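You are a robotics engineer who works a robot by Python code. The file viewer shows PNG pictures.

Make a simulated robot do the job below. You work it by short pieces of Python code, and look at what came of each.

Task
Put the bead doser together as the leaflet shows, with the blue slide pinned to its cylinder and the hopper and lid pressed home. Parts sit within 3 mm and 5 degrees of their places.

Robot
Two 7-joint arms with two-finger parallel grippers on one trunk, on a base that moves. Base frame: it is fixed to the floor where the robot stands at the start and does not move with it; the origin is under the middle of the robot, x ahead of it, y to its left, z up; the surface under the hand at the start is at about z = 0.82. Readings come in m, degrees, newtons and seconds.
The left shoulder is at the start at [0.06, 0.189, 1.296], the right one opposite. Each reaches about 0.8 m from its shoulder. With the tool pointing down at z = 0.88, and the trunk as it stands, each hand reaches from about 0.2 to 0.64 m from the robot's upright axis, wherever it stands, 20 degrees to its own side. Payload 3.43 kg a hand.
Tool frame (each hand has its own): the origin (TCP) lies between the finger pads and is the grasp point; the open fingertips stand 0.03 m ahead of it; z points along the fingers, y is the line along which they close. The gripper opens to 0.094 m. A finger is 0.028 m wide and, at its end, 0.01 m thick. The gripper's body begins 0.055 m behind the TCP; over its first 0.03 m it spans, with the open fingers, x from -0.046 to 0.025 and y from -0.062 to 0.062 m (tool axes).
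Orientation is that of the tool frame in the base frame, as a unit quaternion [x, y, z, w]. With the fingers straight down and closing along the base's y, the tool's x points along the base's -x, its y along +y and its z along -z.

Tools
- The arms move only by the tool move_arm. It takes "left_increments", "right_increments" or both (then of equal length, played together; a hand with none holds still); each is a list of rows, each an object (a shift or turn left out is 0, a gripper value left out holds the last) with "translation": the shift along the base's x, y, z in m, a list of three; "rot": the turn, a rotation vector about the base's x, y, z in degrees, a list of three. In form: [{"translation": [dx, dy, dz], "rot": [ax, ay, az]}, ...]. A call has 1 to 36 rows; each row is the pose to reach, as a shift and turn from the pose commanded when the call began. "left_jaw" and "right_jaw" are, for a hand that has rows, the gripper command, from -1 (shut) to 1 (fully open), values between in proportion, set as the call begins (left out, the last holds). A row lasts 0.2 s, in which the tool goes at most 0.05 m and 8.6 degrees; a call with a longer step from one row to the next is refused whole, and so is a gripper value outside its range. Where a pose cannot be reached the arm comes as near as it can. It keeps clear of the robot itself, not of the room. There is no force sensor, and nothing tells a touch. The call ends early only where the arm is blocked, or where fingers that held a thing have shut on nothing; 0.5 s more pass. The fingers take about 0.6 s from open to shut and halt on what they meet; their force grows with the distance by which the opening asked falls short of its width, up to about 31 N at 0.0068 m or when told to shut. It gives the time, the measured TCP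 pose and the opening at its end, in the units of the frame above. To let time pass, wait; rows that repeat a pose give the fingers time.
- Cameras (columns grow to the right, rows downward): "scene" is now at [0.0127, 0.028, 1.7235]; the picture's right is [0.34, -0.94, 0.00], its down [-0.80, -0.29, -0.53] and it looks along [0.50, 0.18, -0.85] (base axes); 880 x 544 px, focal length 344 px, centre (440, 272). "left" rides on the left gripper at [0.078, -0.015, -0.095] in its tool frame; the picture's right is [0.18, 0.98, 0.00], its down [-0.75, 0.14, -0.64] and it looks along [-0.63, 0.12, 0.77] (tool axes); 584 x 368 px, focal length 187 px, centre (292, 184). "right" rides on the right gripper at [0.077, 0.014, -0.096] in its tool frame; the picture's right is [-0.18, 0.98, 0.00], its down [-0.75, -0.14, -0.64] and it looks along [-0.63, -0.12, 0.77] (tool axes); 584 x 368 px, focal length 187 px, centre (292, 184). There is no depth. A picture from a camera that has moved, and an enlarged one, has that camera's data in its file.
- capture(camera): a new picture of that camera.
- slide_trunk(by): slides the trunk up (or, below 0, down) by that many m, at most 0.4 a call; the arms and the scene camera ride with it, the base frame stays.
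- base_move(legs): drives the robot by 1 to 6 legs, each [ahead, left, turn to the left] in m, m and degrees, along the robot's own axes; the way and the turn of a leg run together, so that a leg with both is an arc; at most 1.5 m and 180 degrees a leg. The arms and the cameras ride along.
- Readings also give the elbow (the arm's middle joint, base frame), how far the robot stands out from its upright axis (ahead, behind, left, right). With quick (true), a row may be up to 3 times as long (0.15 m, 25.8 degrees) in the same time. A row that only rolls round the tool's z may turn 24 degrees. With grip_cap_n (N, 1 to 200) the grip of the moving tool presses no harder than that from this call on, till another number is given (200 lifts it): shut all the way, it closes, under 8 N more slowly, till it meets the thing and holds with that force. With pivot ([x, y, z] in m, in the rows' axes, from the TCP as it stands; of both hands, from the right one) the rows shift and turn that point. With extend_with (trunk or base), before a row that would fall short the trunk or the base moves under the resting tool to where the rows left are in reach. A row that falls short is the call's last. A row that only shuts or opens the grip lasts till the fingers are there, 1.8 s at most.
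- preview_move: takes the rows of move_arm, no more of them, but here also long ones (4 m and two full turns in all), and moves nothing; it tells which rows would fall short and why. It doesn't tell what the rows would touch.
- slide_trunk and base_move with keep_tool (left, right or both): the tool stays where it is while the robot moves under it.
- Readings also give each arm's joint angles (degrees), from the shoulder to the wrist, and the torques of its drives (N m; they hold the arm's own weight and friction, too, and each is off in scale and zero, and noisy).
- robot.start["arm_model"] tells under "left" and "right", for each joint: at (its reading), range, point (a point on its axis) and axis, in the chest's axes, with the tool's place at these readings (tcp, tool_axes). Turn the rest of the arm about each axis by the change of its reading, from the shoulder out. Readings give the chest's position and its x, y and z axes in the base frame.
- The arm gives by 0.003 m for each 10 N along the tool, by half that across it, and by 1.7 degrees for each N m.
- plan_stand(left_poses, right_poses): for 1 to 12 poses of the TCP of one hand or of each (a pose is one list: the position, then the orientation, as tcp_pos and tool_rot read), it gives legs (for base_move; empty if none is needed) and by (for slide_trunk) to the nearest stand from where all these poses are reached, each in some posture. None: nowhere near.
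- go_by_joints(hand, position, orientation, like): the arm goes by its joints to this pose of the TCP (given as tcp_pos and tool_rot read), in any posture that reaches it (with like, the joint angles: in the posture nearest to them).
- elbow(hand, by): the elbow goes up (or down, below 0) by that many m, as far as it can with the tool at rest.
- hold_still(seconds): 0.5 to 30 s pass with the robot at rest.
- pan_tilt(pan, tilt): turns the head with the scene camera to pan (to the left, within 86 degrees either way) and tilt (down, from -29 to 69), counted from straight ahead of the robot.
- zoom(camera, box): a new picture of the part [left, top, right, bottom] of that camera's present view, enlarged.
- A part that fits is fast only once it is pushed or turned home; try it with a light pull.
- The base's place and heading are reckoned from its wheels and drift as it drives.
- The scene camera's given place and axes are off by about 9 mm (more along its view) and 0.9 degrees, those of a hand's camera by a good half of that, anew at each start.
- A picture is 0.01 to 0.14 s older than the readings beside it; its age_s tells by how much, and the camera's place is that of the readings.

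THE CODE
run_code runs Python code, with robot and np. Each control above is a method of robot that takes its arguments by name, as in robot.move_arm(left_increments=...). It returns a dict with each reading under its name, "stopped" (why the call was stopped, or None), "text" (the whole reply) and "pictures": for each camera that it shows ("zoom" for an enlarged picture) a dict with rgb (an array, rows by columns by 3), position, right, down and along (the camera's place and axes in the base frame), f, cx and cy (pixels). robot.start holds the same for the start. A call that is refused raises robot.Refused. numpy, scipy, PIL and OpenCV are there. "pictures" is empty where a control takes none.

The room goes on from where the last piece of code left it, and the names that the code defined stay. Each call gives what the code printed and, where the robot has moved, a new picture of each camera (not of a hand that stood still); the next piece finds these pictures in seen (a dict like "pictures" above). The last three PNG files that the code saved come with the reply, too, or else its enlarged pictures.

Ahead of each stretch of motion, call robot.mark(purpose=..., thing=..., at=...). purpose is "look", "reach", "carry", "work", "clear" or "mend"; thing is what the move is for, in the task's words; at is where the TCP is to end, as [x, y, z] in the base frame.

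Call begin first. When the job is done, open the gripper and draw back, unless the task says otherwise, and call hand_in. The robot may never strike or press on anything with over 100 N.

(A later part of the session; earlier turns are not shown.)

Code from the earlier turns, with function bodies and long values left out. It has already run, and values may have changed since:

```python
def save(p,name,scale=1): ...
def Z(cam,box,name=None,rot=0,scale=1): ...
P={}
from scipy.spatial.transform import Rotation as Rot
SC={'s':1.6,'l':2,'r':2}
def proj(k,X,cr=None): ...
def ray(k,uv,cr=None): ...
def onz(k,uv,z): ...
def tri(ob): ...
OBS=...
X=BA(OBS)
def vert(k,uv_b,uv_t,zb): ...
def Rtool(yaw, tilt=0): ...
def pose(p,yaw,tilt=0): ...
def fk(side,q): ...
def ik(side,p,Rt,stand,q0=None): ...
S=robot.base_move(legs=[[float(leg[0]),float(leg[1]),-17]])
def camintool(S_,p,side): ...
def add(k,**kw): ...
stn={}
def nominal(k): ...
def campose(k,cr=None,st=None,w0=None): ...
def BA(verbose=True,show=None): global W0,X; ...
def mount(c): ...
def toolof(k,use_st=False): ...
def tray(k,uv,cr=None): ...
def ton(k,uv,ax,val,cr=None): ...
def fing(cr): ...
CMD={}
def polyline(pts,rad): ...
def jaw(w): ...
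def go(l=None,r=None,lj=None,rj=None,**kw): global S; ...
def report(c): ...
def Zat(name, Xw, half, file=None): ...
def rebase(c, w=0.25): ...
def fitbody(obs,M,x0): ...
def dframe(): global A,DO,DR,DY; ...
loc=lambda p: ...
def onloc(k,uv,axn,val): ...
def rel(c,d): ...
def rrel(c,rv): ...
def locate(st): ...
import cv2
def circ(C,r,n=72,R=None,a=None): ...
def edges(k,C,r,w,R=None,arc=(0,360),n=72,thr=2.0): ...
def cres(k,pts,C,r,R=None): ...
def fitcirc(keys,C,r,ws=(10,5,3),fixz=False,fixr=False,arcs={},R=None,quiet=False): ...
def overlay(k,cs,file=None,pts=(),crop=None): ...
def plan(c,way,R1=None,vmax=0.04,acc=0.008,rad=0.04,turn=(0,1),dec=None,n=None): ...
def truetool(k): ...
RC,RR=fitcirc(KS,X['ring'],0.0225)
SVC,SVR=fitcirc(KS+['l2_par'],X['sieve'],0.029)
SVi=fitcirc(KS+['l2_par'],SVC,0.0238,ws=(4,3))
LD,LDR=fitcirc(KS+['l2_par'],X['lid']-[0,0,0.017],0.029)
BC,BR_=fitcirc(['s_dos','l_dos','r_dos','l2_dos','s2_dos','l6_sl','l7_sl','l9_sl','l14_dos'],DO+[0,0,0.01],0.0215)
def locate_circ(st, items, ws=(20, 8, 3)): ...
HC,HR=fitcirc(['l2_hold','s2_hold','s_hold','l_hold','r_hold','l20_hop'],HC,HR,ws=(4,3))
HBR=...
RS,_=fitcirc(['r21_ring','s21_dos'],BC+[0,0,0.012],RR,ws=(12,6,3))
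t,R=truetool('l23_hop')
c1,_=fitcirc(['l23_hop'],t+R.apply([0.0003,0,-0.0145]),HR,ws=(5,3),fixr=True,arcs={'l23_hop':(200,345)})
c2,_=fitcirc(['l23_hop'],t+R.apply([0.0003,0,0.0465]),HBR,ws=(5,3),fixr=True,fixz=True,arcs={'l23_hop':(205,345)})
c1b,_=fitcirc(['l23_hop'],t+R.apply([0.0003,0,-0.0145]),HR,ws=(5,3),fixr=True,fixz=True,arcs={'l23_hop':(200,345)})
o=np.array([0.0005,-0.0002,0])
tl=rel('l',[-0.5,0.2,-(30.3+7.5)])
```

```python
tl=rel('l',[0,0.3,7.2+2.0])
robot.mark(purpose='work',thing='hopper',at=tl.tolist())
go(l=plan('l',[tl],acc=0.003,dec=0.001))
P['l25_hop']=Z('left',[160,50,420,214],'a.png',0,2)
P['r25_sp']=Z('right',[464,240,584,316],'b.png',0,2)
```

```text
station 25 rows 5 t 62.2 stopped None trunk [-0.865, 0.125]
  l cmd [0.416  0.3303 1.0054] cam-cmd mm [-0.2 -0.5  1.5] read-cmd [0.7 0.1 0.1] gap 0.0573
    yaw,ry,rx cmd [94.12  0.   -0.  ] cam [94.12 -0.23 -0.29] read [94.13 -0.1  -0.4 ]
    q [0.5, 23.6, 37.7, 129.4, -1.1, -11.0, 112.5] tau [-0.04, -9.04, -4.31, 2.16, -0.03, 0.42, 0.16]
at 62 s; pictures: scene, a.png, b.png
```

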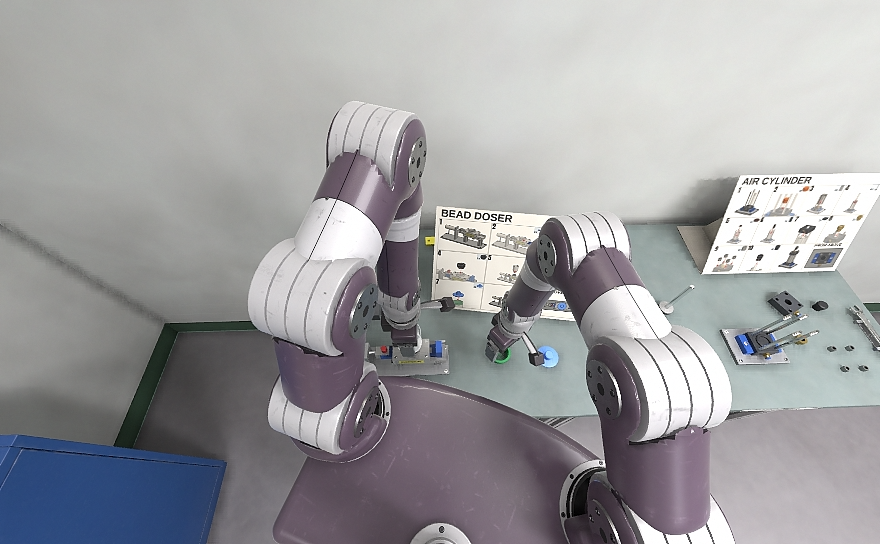

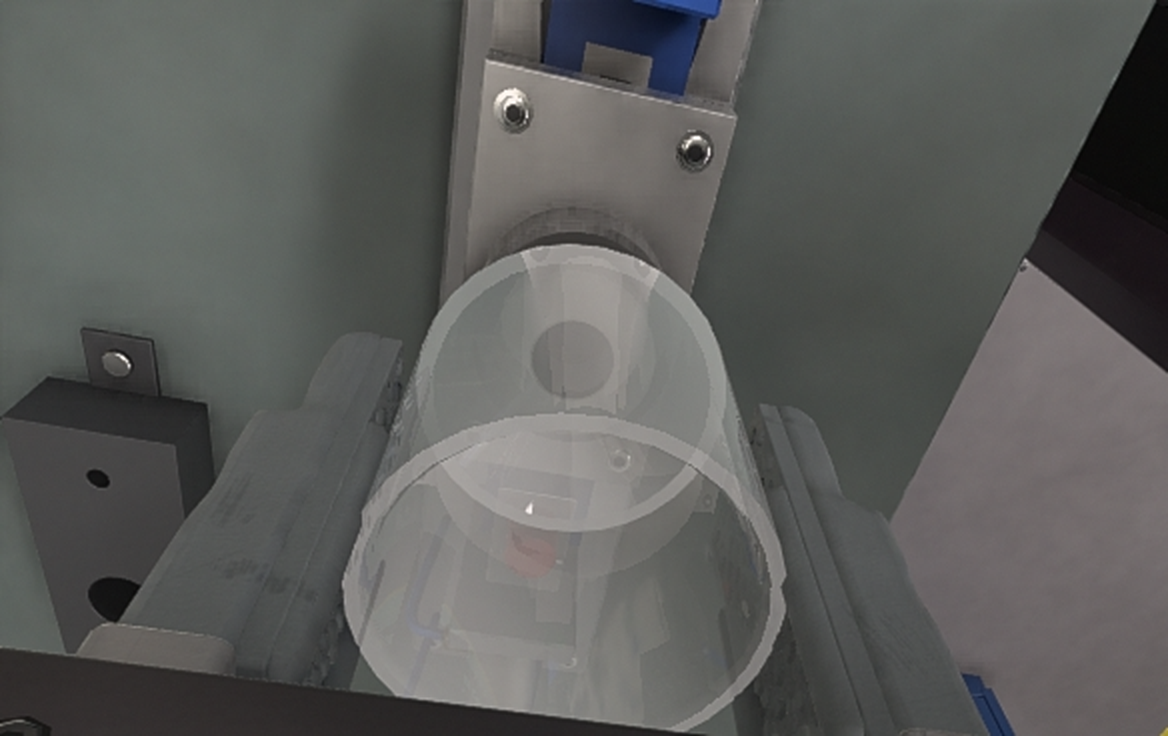

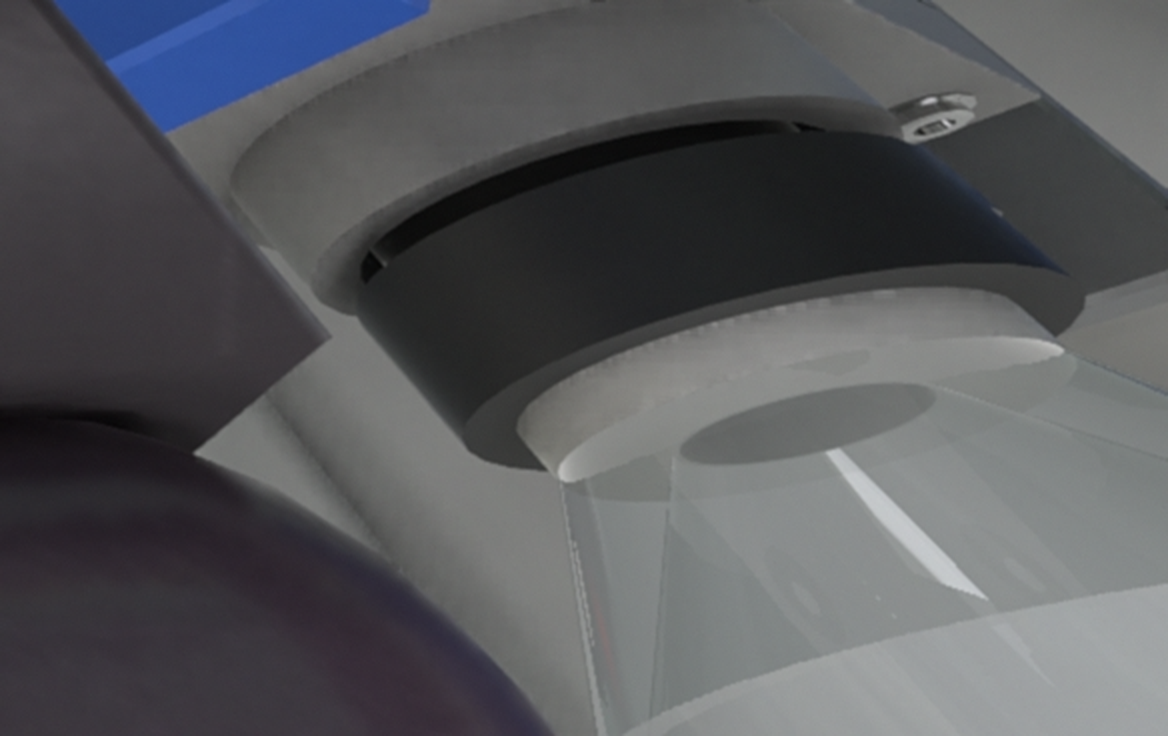

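```python
zs=[-1.5,-4,-6.5,-8.5,-10.5,-11.5,-11.5,-9.5,-6,-3.8,-3.2]
robot.mark(purpose='work',thing='hopper',at=rel('l',[0,0,zs[-1]]).tolist())
go(l=[dict(translation=[0,0,z/1000]) for z in zs])
P['l26_hop']=Z('left',[160,50,420,214],'a.png',0,2)
P['r26_sp']=Z('right',[464,240,584,316],'b.png',0,2)
```

```text
station 26 rows 11 t 64.5 stopped None trunk [-0.865, 0.125]
  l cmd [0.416  0.3303 1.0022] cam-cmd mm [1.2 0.1 1.7] read-cmd [1.2 1.3 2. ] gap 0.0573
    yaw,ry,rx cmd [94.12  0.   -0.  ] cam [93.98  0.16 -0.28] read [94.13  0.15 -0.33]
    q [0.7, 24.3, 37.7, 128.7, -1.8, -10.7, 112.8] tau [0.02, -9.47, -5.07, 1.2, -0.15, -0.03, 0.22]
at 65 s; pictures: scene, a.png, b.png
```

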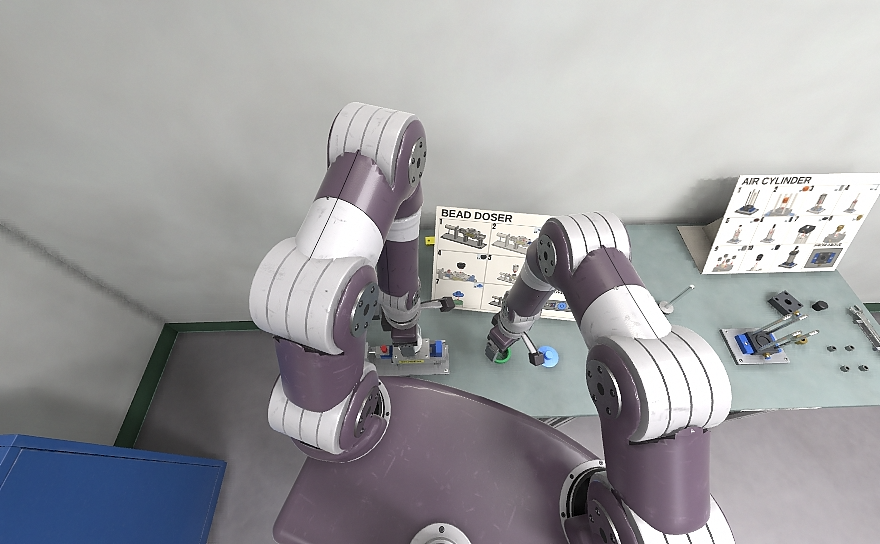

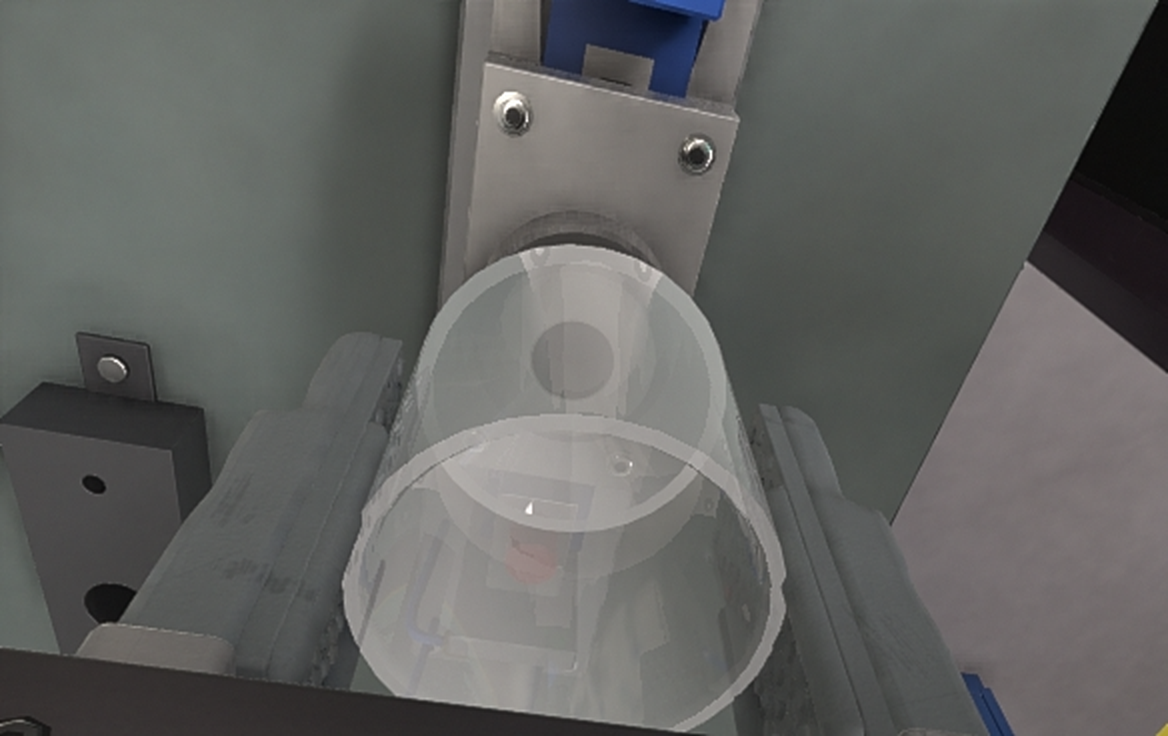

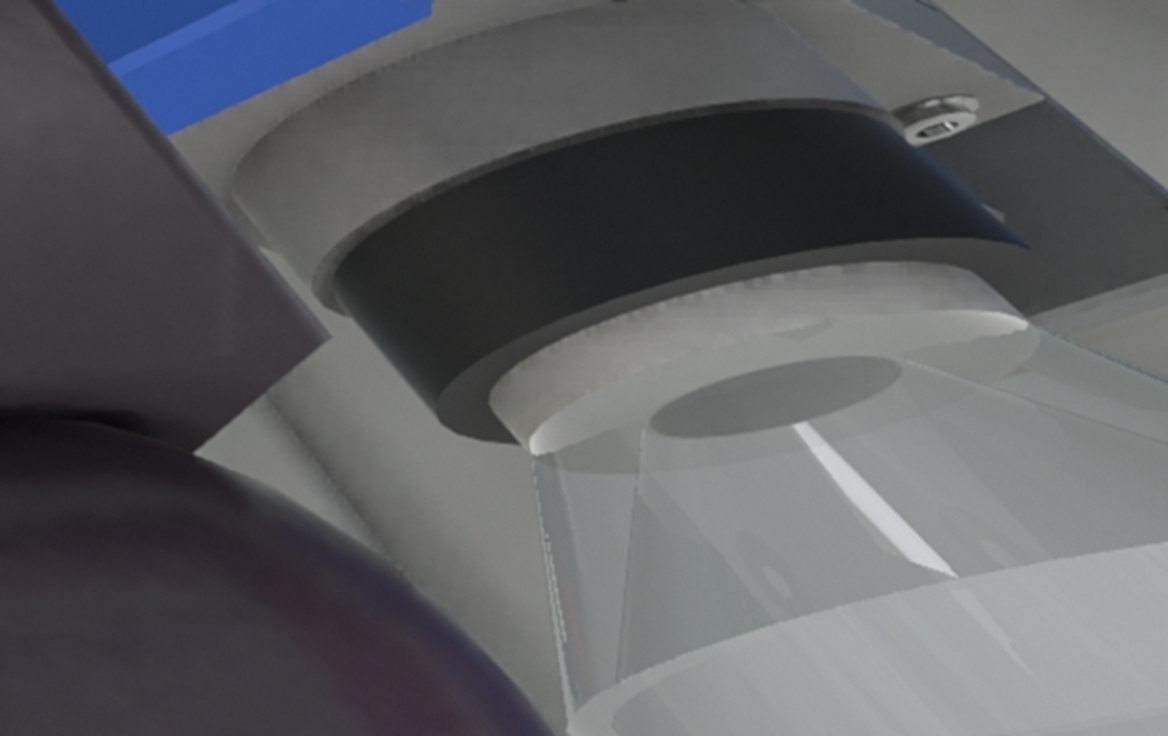

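```python
report('r'); P['r26_sv']=Z('right',[235,88,355,164])
locate_circ('r26',[('r26_sv',SVC,SVR),('r26_sv',SVi[0],SVi[1]),('r26_all',LD,LDR,(-40,120))],ws=(14,6,3))
t,R=truetool('r26_sv'); CMD['r']=(t,R)
tr=SVC+[0,0,0.022]
rr=plan('r',[tr+[0,0,0.02],tr],Rtool(40),acc=0.003,dec=0.0015)
CMD['l']=(CMD['l'][0]+[0.0005,0.0003,0.0005],Rot.from_rotvec([-0.15,0.05,0],degrees=True)*CMD['l'][1]); p0=CMD['l'][0]
tl=np.array([0.385,0.555,1.04])
lr=[dict(translation=[0,0,0])]+plan('l',[p0+[0,0,0.095],[0.40,0.45,1.09],tl],Rtool(-16),turn=(0.2,1),rad=[0.03,0.05],acc=0.008,dec=0.006,vmax=0.03)
rr=rr+[rr[-1]]*(len(lr)-len(rr))
pv=robot.preview_move(left_increments=lr,right_increments=rr)['text']; print(len(lr),len(rr),pv)
print(np.round([np.r_[p0+r['translation'],r.get('rot',[0,0,0])[2]] for r in lr],3))
```

```text
r cmd [0.4413 0.1012 0.912 ] cam-cmd mm [ 0.6 -2.4  1. ] read-cmd [ 0.3 -3.   1.2] gap 0.0773
    yaw,ry,rx cmd [40.  0. -0.] cam [40.23 -0.04  0.04] read [39.99  0.04  0.11]
    q [-29.0, 48.9, 33.2, 92.4, 0.8, 5.3, -29.7] tau [-0.18, -10.31, -4.78, -0.96, -0.12, 0.02, 0.05]
r26 [-0.61  0.68 -0.79] [ 0.02  0.07 -0.06] [(72, 0.5), (65, 0.7), (72, 0.3)]
tool [0.4413 0.0994 0.9121] -cmd [-0.04 -1.78  0.11] ypr [40.17  0.03  0.06]
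24 24 every row is in reach
[[   0.417    0.331    1.003    0.   ]
 [   0.417    0.331    1.005   -0.   ]
 [   0.417    0.331    1.01    -0.   ]
 [   0.417    0.331    1.019   -0.   ]
 [   0.417    0.331    1.031   -0.   ]
 [   0.417    0.331    1.046   -0.   ]
 [   0.417    0.331    1.065   -0.   ]
 [   0.416    0.334    1.084   -1.09 ]
 [   0.414    0.349    1.095   -4.585]
 [   0.411    0.368    1.095  -10.486]
 [   0.409    0.387    1.094  -18.404]
 [   0.406    0.406    1.093  -26.545]
 [   0.403    0.425    1.09   -34.685]
 [   0.401    0.444    1.087  -42.826]
 [   0.398    0.463    1.081  -50.966]
 [   0.396    0.481    1.075  -59.107]
 [   0.393    0.498    1.067  -67.247]
 [   0.391    0.513    1.06   -75.388]
 [   0.389    0.526    1.054  -83.528]
 [   0.388    0.536    1.049  -91.669]
 [   0.387    0.544    1.045  -99.593]
 [   0.386    0.55     1.042 -105.509]
 [   0.385    0.554    1.041 -109.019]
 [   0.385    0.555    1.04  -110.122]]
at 65 s; pictures: scene, 208_zoom.png
```

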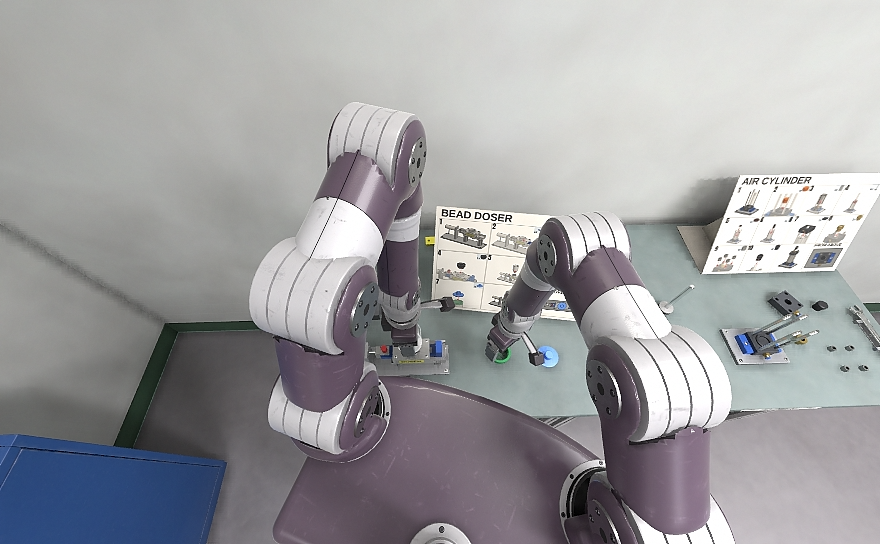

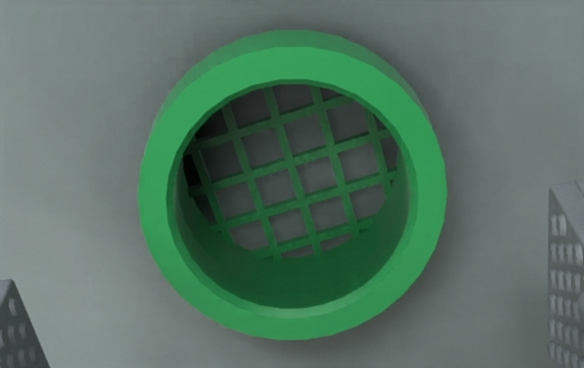

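```python
rr=[dict(translation=[0,0,0])]+rr[:-1]
robot.mark(purpose='clear',thing='hopper',at=tl.tolist())
go(l=lr,r=rr,lj=jaw(0.08))
P['r27_sv']=Z('right',[205,95,385,208],'a.png',0,2)
HT=RS+[0,0,0.0855]
Zat('l27_top',HT,80,'b.png')
P['s27_dos']=Z('scene',[355,310,459,374],'c.png',0,1.6)
```

```text
station 27 rows 24 t 70.2 stopped None trunk [-0.864, 0.126]
  l cmd [0.385 0.555 1.04 ] cam-cmd mm [-2.4 -0.3  0.4] read-cmd [-1.7  0.1  0.3] gap 0.0805
    yaw,ry,rx cmd [-16.   0.  -0.] cam [-15.81  -0.07   0.39] read [-15.76  -0.05   0.34]
    q [62.3, 17.0, 33.9, 128.6, -64.6, 0.2, 4.4] tau [0.07, -8.58, -5.95, 0.3, -0.08, 0.08, 0.2]
  r cmd [0.4413 0.1012 0.8642] cam-cmd mm [ 0.6 -1.1  1.8] read-cmd [-0.3  0.2  0.9] gap 0.0773
    yaw,ry,rx cmd [40.  0. -0.] cam [40.22 -0.04  0.01] read [39.99  0.   -0.  ]
    q [-29.2, 57.4, 33.7, 85.7, 1.5, 3.1, -30.2] tau [-0.37, -9.59, -4.67, -1.02, -0.16, 0.16, 0.03]
at 70 s; pictures: scene, right, left, a.png, b.png, c.png
```

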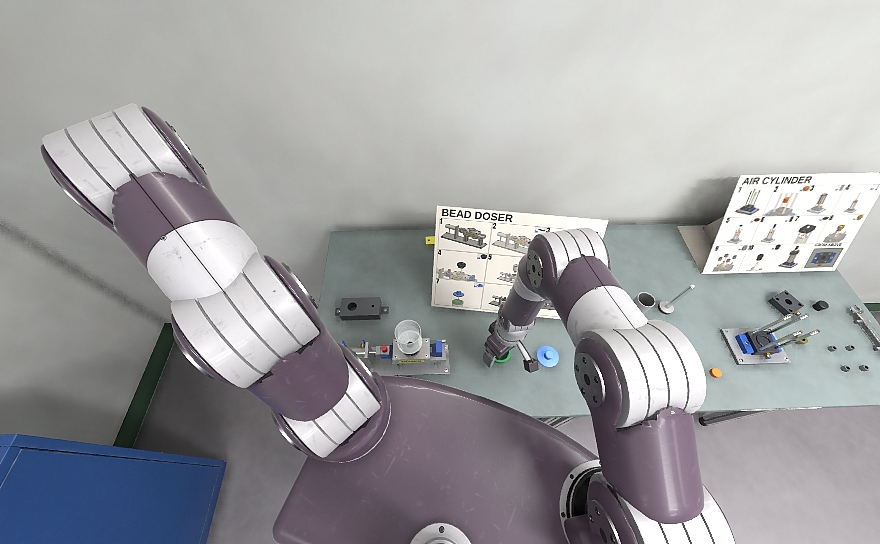

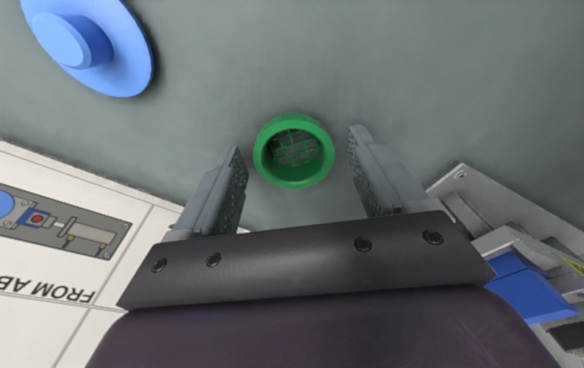

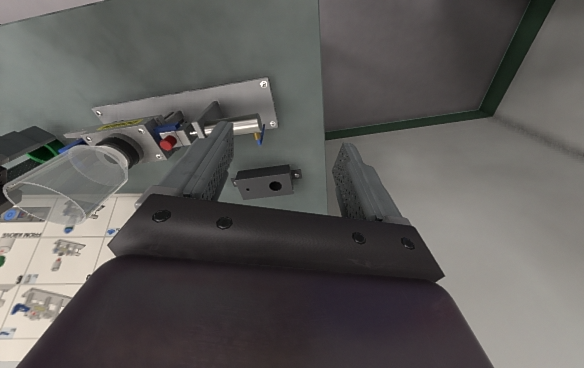

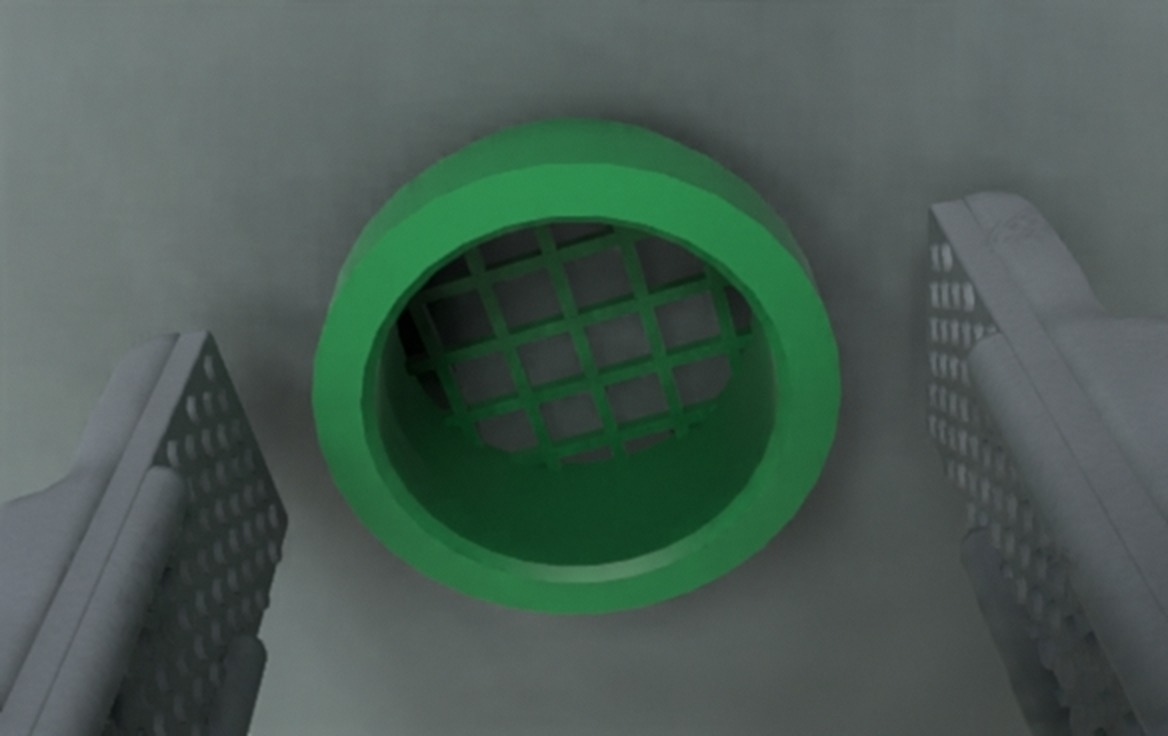

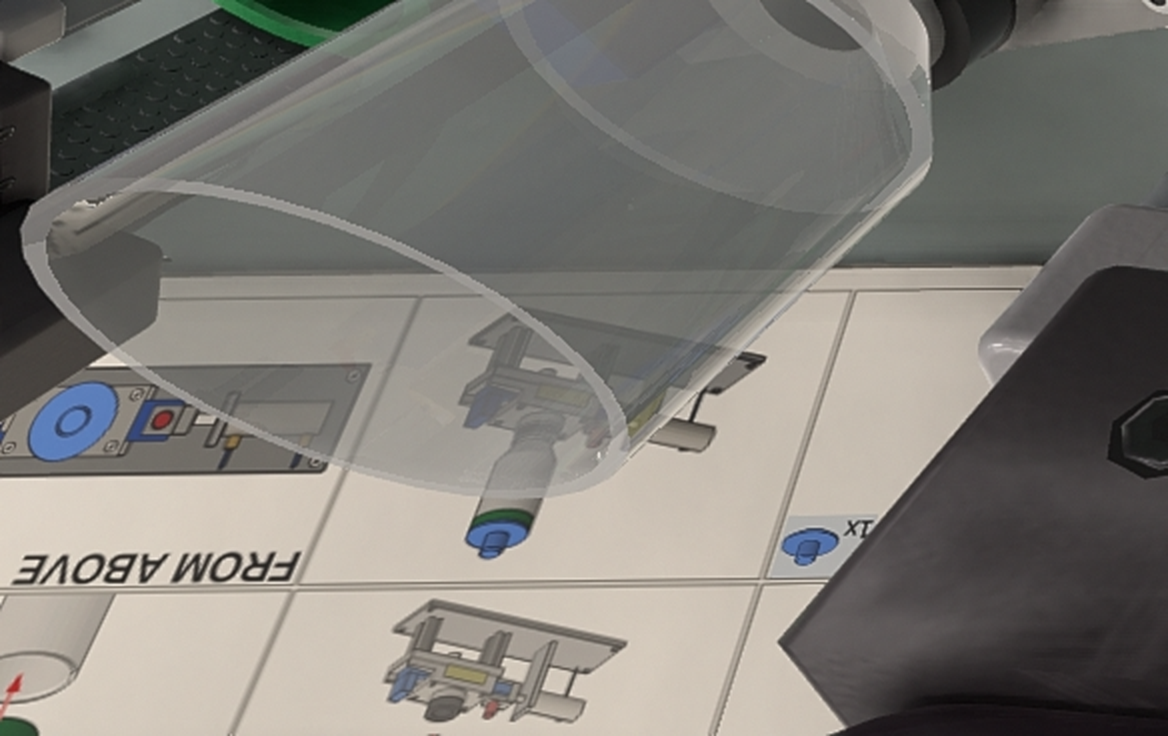

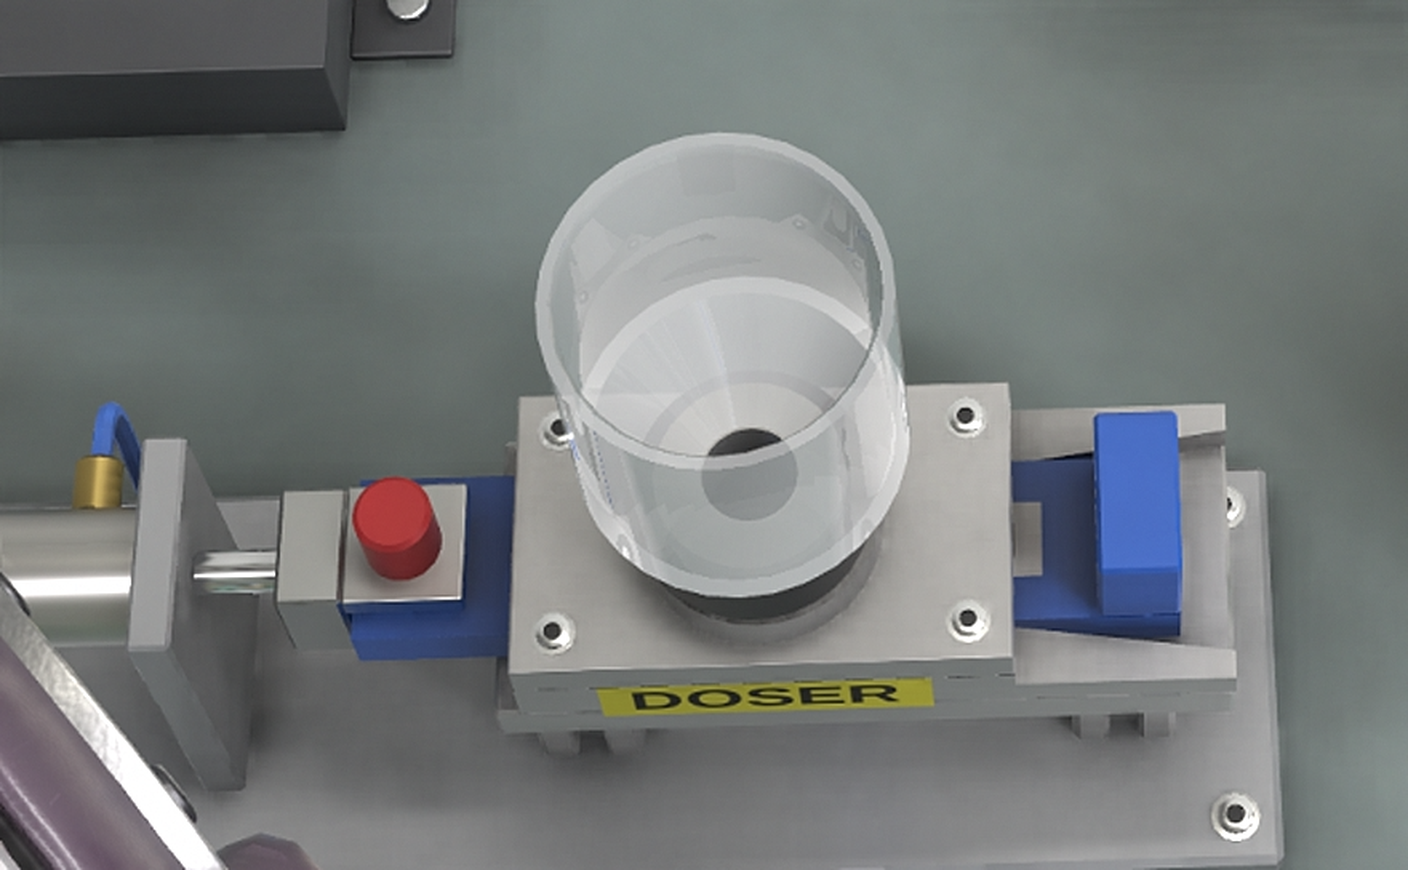

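```python
locate_circ('r27',[('r27_sv',SVC,SVR),('r27_sv',SVi[0],SVi[1]),('r27_all',LD,LDR,(-40,120))],ws=(14,6,3))
t,R=truetool('r27_sv'); st_=R.inv().apply(SVC-t); print('sieve top in tool',st_*1000)
add('s27_dos',sc_nm=(968,618),sc_fm=(965,414),sc_np=(552,631),tp_nm=(1013,656),tp_fm=(1009,382),tp_np=(510,672),tp_fp=(519,396),bs_nm=(1236,813),h_nm_b=(345,129))
locate('s27')
P['l27_dos']=Z('left',[60,65,310,222],'a.png',0,2)
for n in ['bs_nm','bs_np','sc_np','sc_fp','tp_np','tp_fp','h_scr','h_scr2','h_fm','h_np_b','bc_np']: print(n,proj('l27_dos',X[n]).round())
```

```text
r27 [-0.48 -1.03 -0.69] [ 0.94  0.01 -0.47] [(8, 1.6), (24, 0.7), (72, 0.2)]
tool [0.4418 0.1    0.866 ] -cmd [ 0.47 -1.11  1.79] ypr [39.75 -0.03  0.95]
sieve top in tool [-0.086   0.8633 23.8091]
s27 [-0.02 -0.    0.12] [ 0.02  0.01 -0.05] rms 0.56
bs_nm [180. 231.]
bs_np [951.  94.]
sc_np [377. 315.]
sc_fp [462. 434.]
tp_np [389. 284.]
tp_fp [501. 446.]
h_scr [824. 555.]
h_scr2 [1108.  520.]
h_fm [857. 633.]
h_np_b [1071.  465.]
bc_np [970.  58.]
at 70 s; pictures: a.png
```

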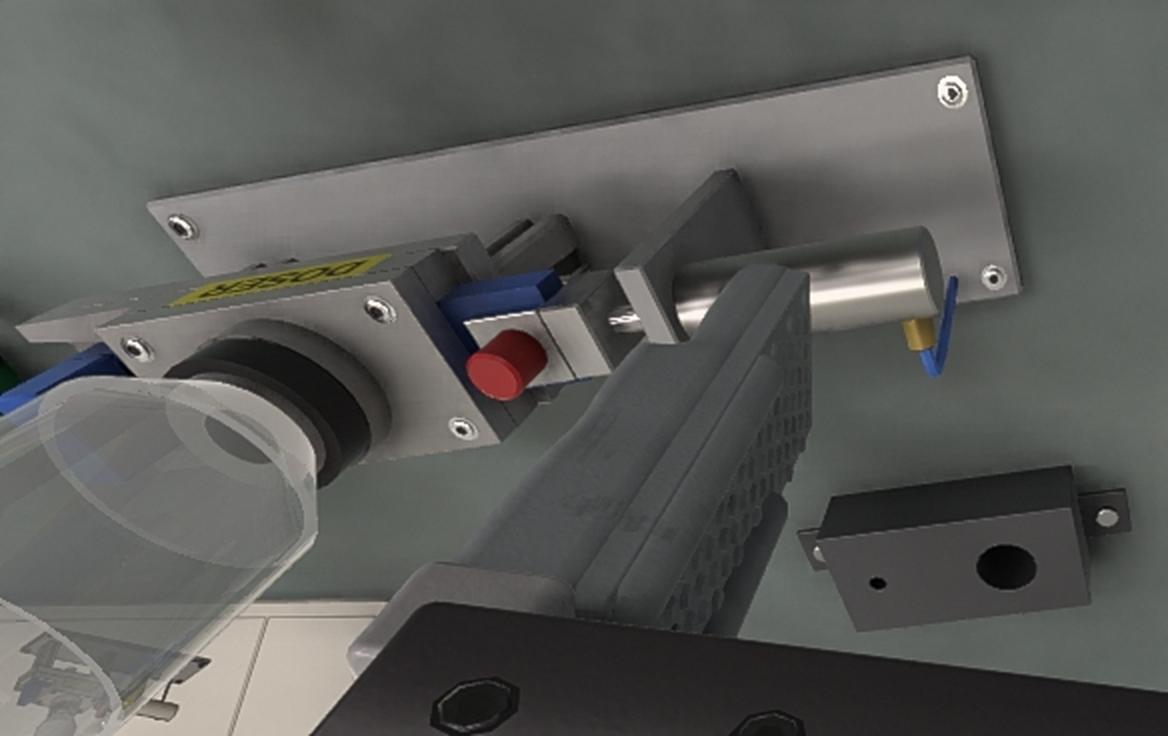

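```python
stn.pop('r27')
locate_circ('r27',[('r27_sv',SVC,SVR),('r27_sv',SVi[0],SVi[1]),('r27_sv',SVC-[0,0,.01],SVR,(170,270))],ws=(16,6,3))
locate_circ('r27',[('r27_sv',SVC,SVR),('r27_sv',SVi[0],SVi[1]),('r27_sv',SVC-[0,0,.01],SVR,(170,270)),('r27_all',LD,LDR,(-40,120))],ws=(3,2.5))
t,R=truetool('r27_sv'); st_=R.inv().apply(SVC-t); print('sieve top in tool',st_*1000)
add('l27_dos',bs_nm=(178,228),bs_np=(952,92),sc_np=(376,310),sc_fp=(461,430),sc_nm=(134,349),tp_np=(389,280),tp_fp=(500,442),tp_nm=(96,329),h_scr2=(1107,517),h_fm=(857,631),h_np_b=(1071,464))
locate('l27')
HT,_=fitcirc(['l27_top','s27_dos'],RS+[0,0,0.0855],HR,ws=(6,4,3),fixr=True); print(loc(HT)-loc(BC))
HTi=fitcirc(['l27_top','s27_dos'],HT,0.0268,ws=(4,3))
overlay('l27_top',[(HT,HR),HTi],'a.png'); overlay('r27_sv',[(SVC,SVR),SVi],'b.png')
```

```text
r27 [-1.29  0.92 -1.44] [0.02 0.03 0.02] [(43, 0.4), (34, 0.5), (51, 1.0)]
r27 [-1.45  0.93 -1.41] [ 0.06  0.05 -0.07] [(72, 0.4), (58, 0.4), (46, 0.4), (72, 0.2)]
tool [0.4405 0.101  0.8646] -cmd [-0.84 -0.14  0.41] ypr [40.14  0.01  0.07]
sieve top in tool [-0.716  -0.4602 22.414 ]
l27 [0.41 0.09 0.7 ] [-0.03 -0.02  0.08] rms 0.75
circle [0.4164 0.3305 1.0186] r 28.97 {'l27_top': (64, 0.8), 's27_dos': (70, 0.6)}
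[-0.4  0.4 97.5]
circle [0.4166 0.3305 1.0186] r 26.85 {'l27_top': (71, 0.5), 's27_dos': (58, 1.3)}
at 70 s; pictures: a.png, b.png
```

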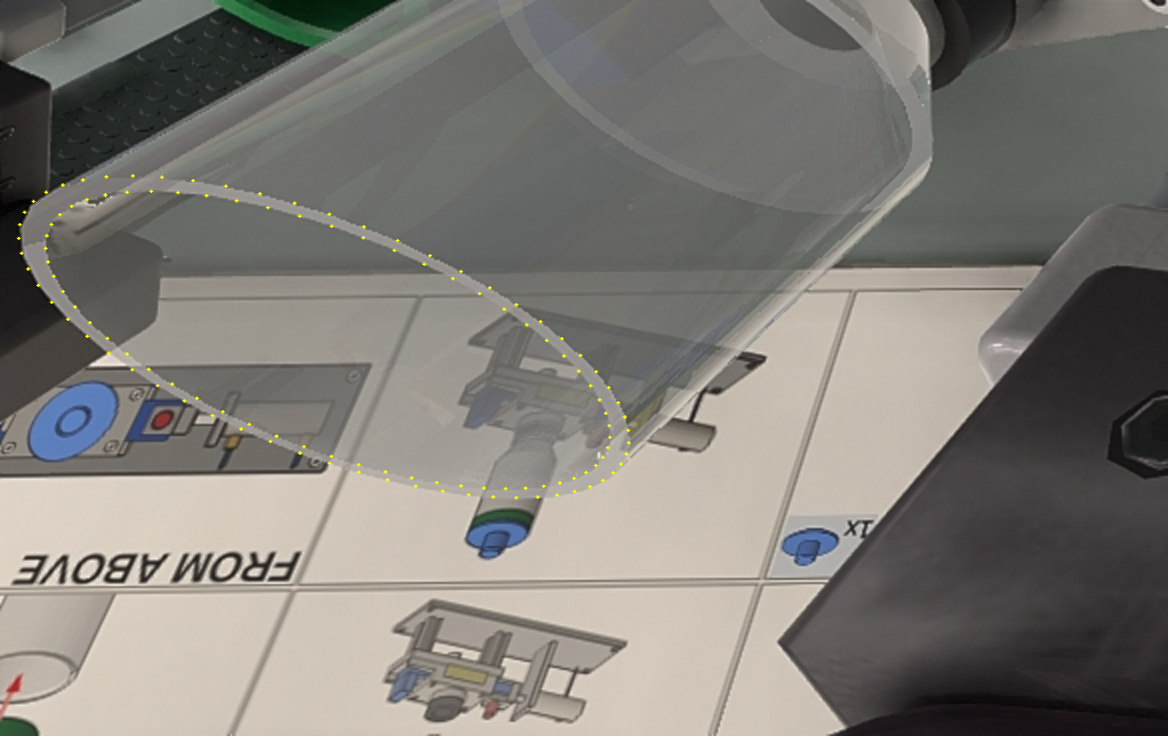

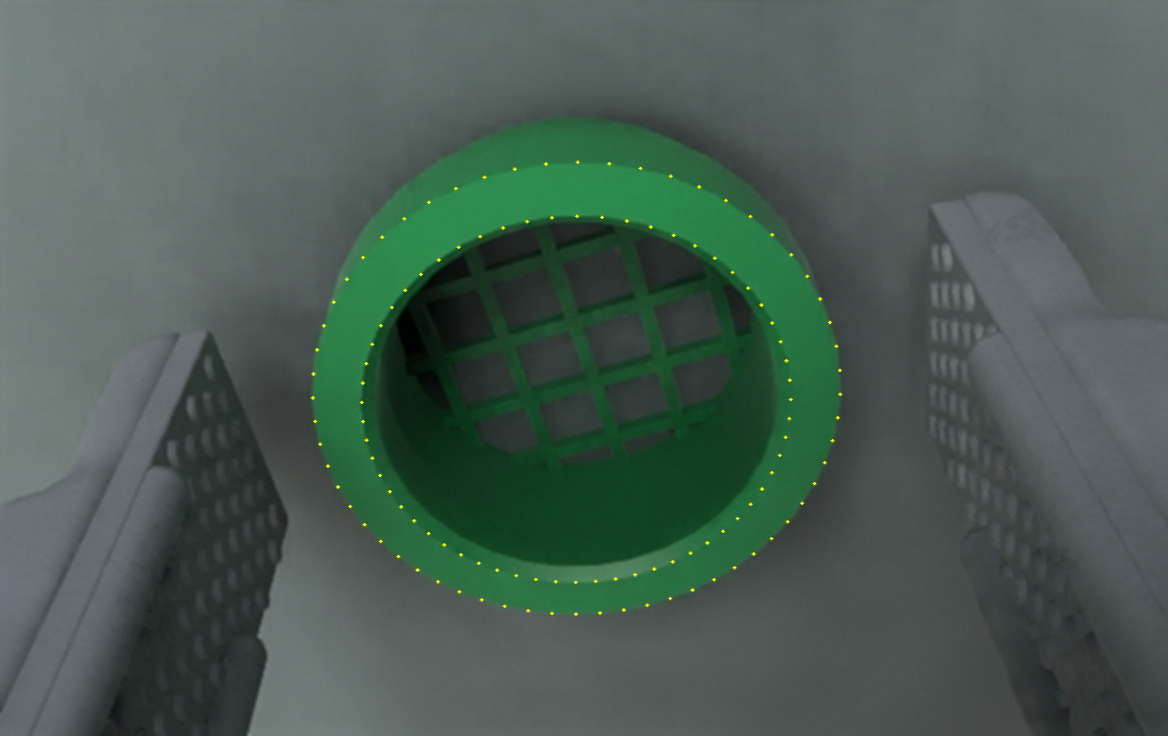

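```python
robot.mark(purpose='reach',thing='green sieve',at=CMD['r'][0].tolist())
go(r=[dict(translation=[0,0,0])],rj=-1)
P['r28_sv']=Z('right',[205,95,385,208])
if 0.054<S['right_finger_gap']<0.059:
    p0=CMD['r'][0]; tr=np.array([HT[0]+0.0002,HT[1]-0.0006,1.073])
    rr=plan('r',[p0+[0,0.0,0.15],[0.425,0.24,1.105],tr+[0,0,0.03],tr],rad=[0.07,0.05,0.02],acc=0.007,dec=0.004)
    pv=robot.preview_move(right_increments=rr)['text']; print(len(rr),pv)
    if 'every row is in reach' in pv:
        robot.mark(purpose='carry',thing='green sieve',at=tr.tolist())
        go(r=rr)
        P['r29_sv']=Z('right',[190,65,400,197],'a.png',0,2)
        P['l29_top']=Z('left',[0,160,160,261],'b.png',0,2)
        P['s29_dos']=Z('scene',[355,305,459,369],'c.png',0,1.6)
```

```text
station 28 rows 1 t 71.2 stopped None trunk [-0.864, 0.126]
  r cmd [0.4413 0.1012 0.8642] cam-cmd mm [1.  1.2 1.3] read-cmd [0.7 0.2 0.7] gap 0.0564
    yaw,ry,rx cmd [40.  0. -0.] cam [39.77  0.16 -0.06] read [39.62  0.22 -0.08]
    q [-29.3, 57.6, 33.4, 85.5, 0.5, 3.5, -28.6] tau [-0.1, -10.18, -4.66, -0.95, 0.05, 0.05, -0.04]
19 every row is in reach
station 29 rows 19 t 75.5 stopped None trunk [-0.864, 0.126]
  r cmd [0.4166 0.3299 1.073 ] cam-cmd mm [ 1.3 -0.4  0.1] read-cmd [0.2 2.  0. ] gap 0.0564
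    yaw,ry,rx cmd [40.  0. -0.] cam [39.76  0.12 -0.09] read [39.62  0.07 -0.15]
    q [-61.3, 36.3, 19.7, 88.6, 0.1, 35.4, 3.8] tau [-0.14, -10.35, -5.94, -3.07, -0.08, -0.06, -0.01]
at 75 s; pictures: scene, right, a.png, b.png, c.png
```

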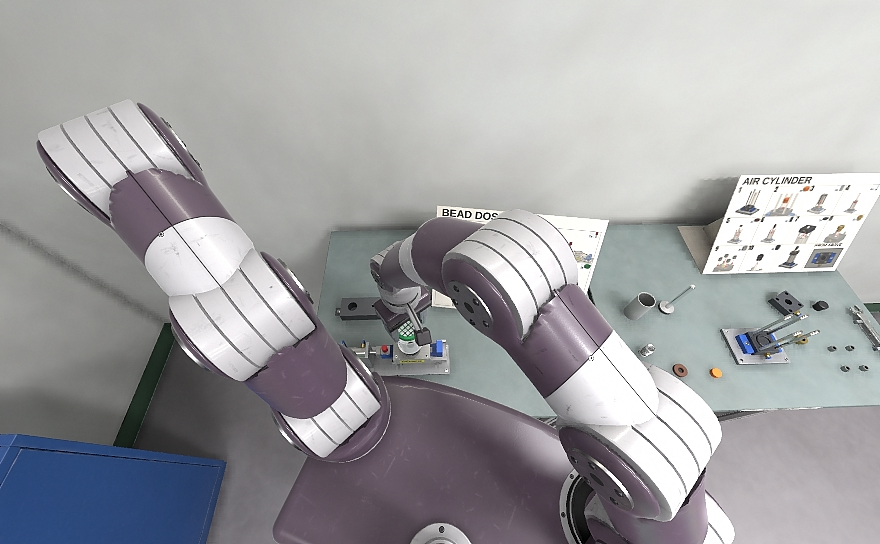

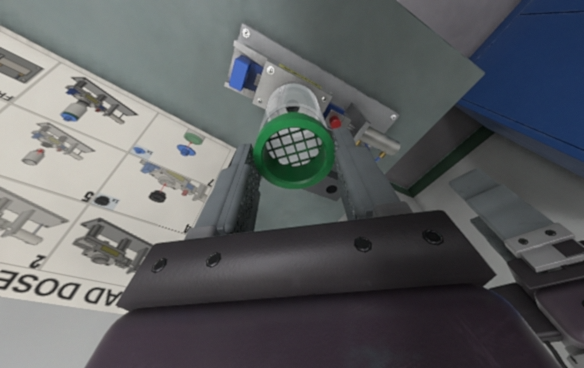

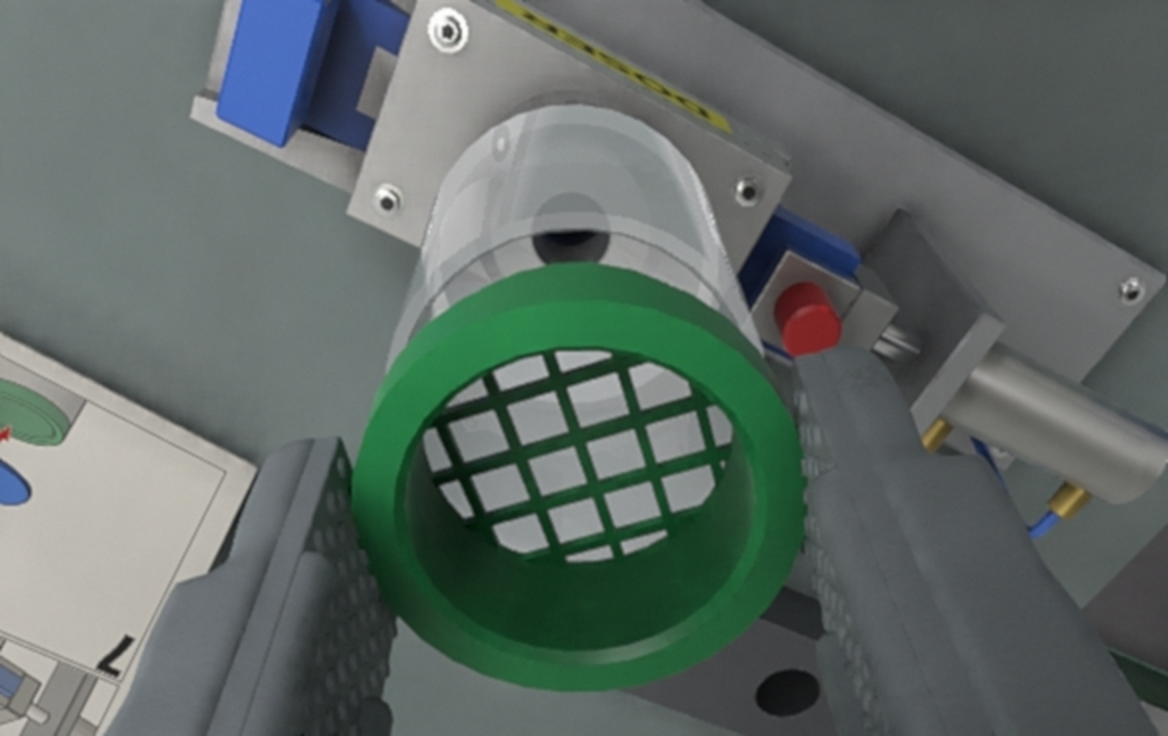

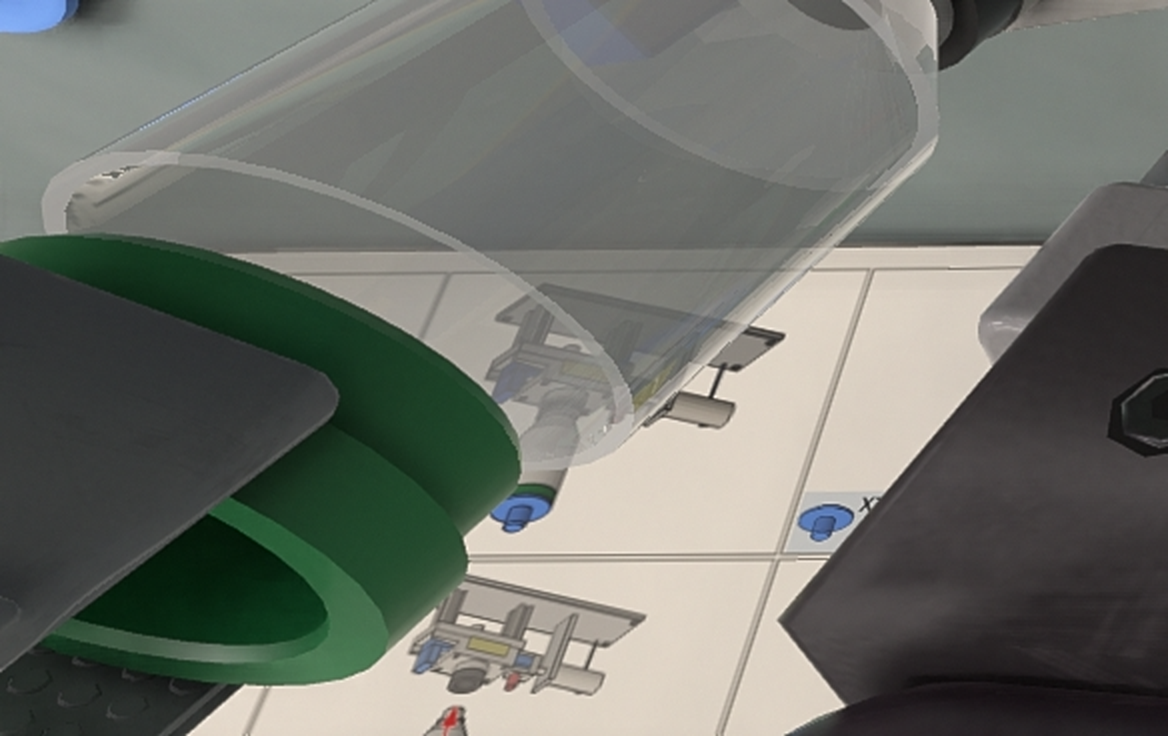

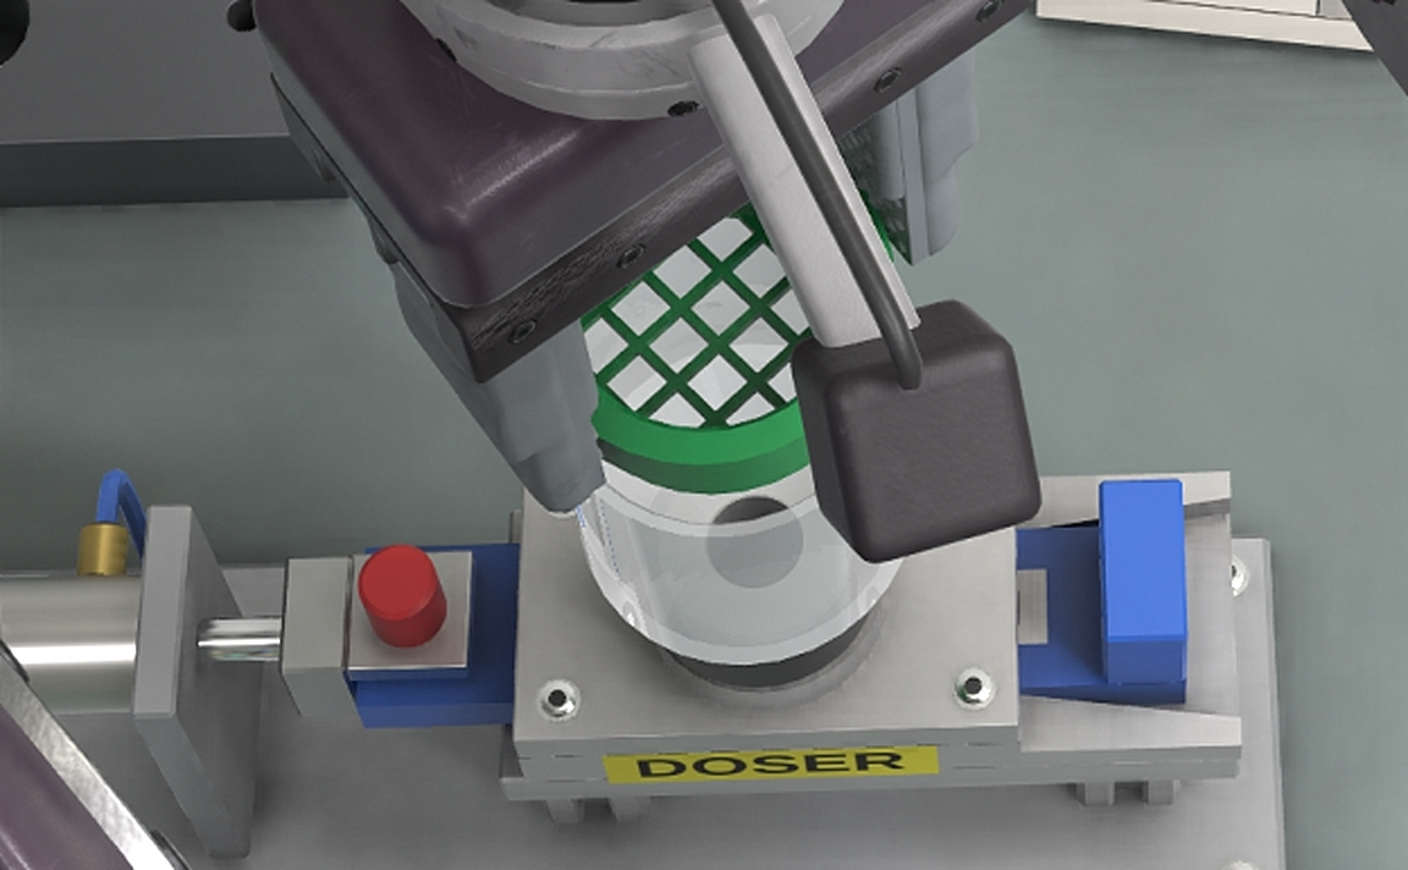

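```python
def track(k_old,k_new,names,half=14,search=30):
    # carry the marked points over to a new picture of nearly the same view
    sc=SC[k_old[0]]; up=lambda k:cv2.resize(cv2.cvtColor(P[k]['rgb'],cv2.COLOR_RGB2GRAY),None,fx=sc,fy=sc,interpolation=cv2.INTER_CUBIC)
    a,b=up(k_old),up(k_new)
    for n in names:
        u,v=OBS[n][k_old]; u0,v0=int(u),int(v)
        if min(u0,v0)<half+search or u0>a.shape[1]-half-search or v0>a.shape[0]-half-search: continue
        m=cv2.matchTemplate(b[v0-half-search:v0+half+search,u0-half-search:u0+half+search],a[v0-half:v0+half,u0-half:u0+half],cv2.TM_CCOEFF_NORMED)
        j,i=np.unravel_index(m.argmax(),m.shape)
        if m.max()>0.8: OBS[n][k_new]=(u+i-search,v+j-search)
LN=[n for n in OBS if 'l27_dos' in OBS[n]]
P['l29_dos']=Z('left',[60,65,310,222],'c.png',0,2); track('l27_dos','l29_dos',LN); locate('l29')
locate_circ('l29',[('l29_top',HT,HR,(30,190)),('l29_top',HTi[0],HTi[1],(30,190))],ws=(5,3))
add('r29_sv',sc_nm=(448,32),sc_fm=(386,202),sc_np=(748,192),tp_fm=(346,212),tp_np=(792,178),bs_np=(1131,291),rail_f_out=(190,117),leafL=(259,467))
locate('r29'); locate_circ('r29',[('r29_sv',HTi[0],HTi[1],(170,270))],ws=(5,3)); t,R=truetool('r29_sv')
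c,_=fitcirc(['r29_sv'],t+R.apply([-0.0007,0,0.0224]),SVR,ws=(8,4,3),fixr=True); print(loc(c)-loc(HT),R.inv().apply(c-t)*1000)
c,_=fitcirc(['r29_sv','l29_top'],c,SVR,ws=(10,4,3),fixr=True,arcs={'l29_top':(-50,80)}); print(loc(c)-loc(HT),R.inv().apply(c-t)*1000)
overlay('l29_top',[(HT,HR),(c,SVR),(c-[0,0,0.0228],0.026)],'a.png'); overlay('r29_sv',[(c,SVR),(HT,HR),HTi],'b.png')
```

```text
l29 [-0.44  0.49  1.4 ] [-0.04 -0.02  0.02] rms 1.0
l29 [-0.43  0.21  1.38] [ 0.01 -0.03  0.02] [(68, 0.3), (68, 0.5)]
r29 [-1.62  0.77  0.38] [ 0.14 -0.01 -0.03] rms 0.94
r29 [-2.04  0.36 -0.02] [ 0.23 -0.11 -0.  ] [(70, 0.6)]
tool [0.416  0.3303 1.0734] -cmd [-0.56  0.34  0.36] ypr [39.76  0.01  0.13]
circle [0.4159 0.3302 1.0517] r 28.97 {'r29_sv': (66, 0.4)}
[-0.5 -0.2 33.1] [ 0.1781  0.012  21.6104]
circle [0.4158 0.3302 1.0517] r 28.97 {'r29_sv': (66, 0.8), 'l29_top': (66, 0.5)}
[-0.6 -0.2 33.1] [ 0.2493  0.046  21.6412]
at 75 s; pictures: c.png, a.png, b.png
```

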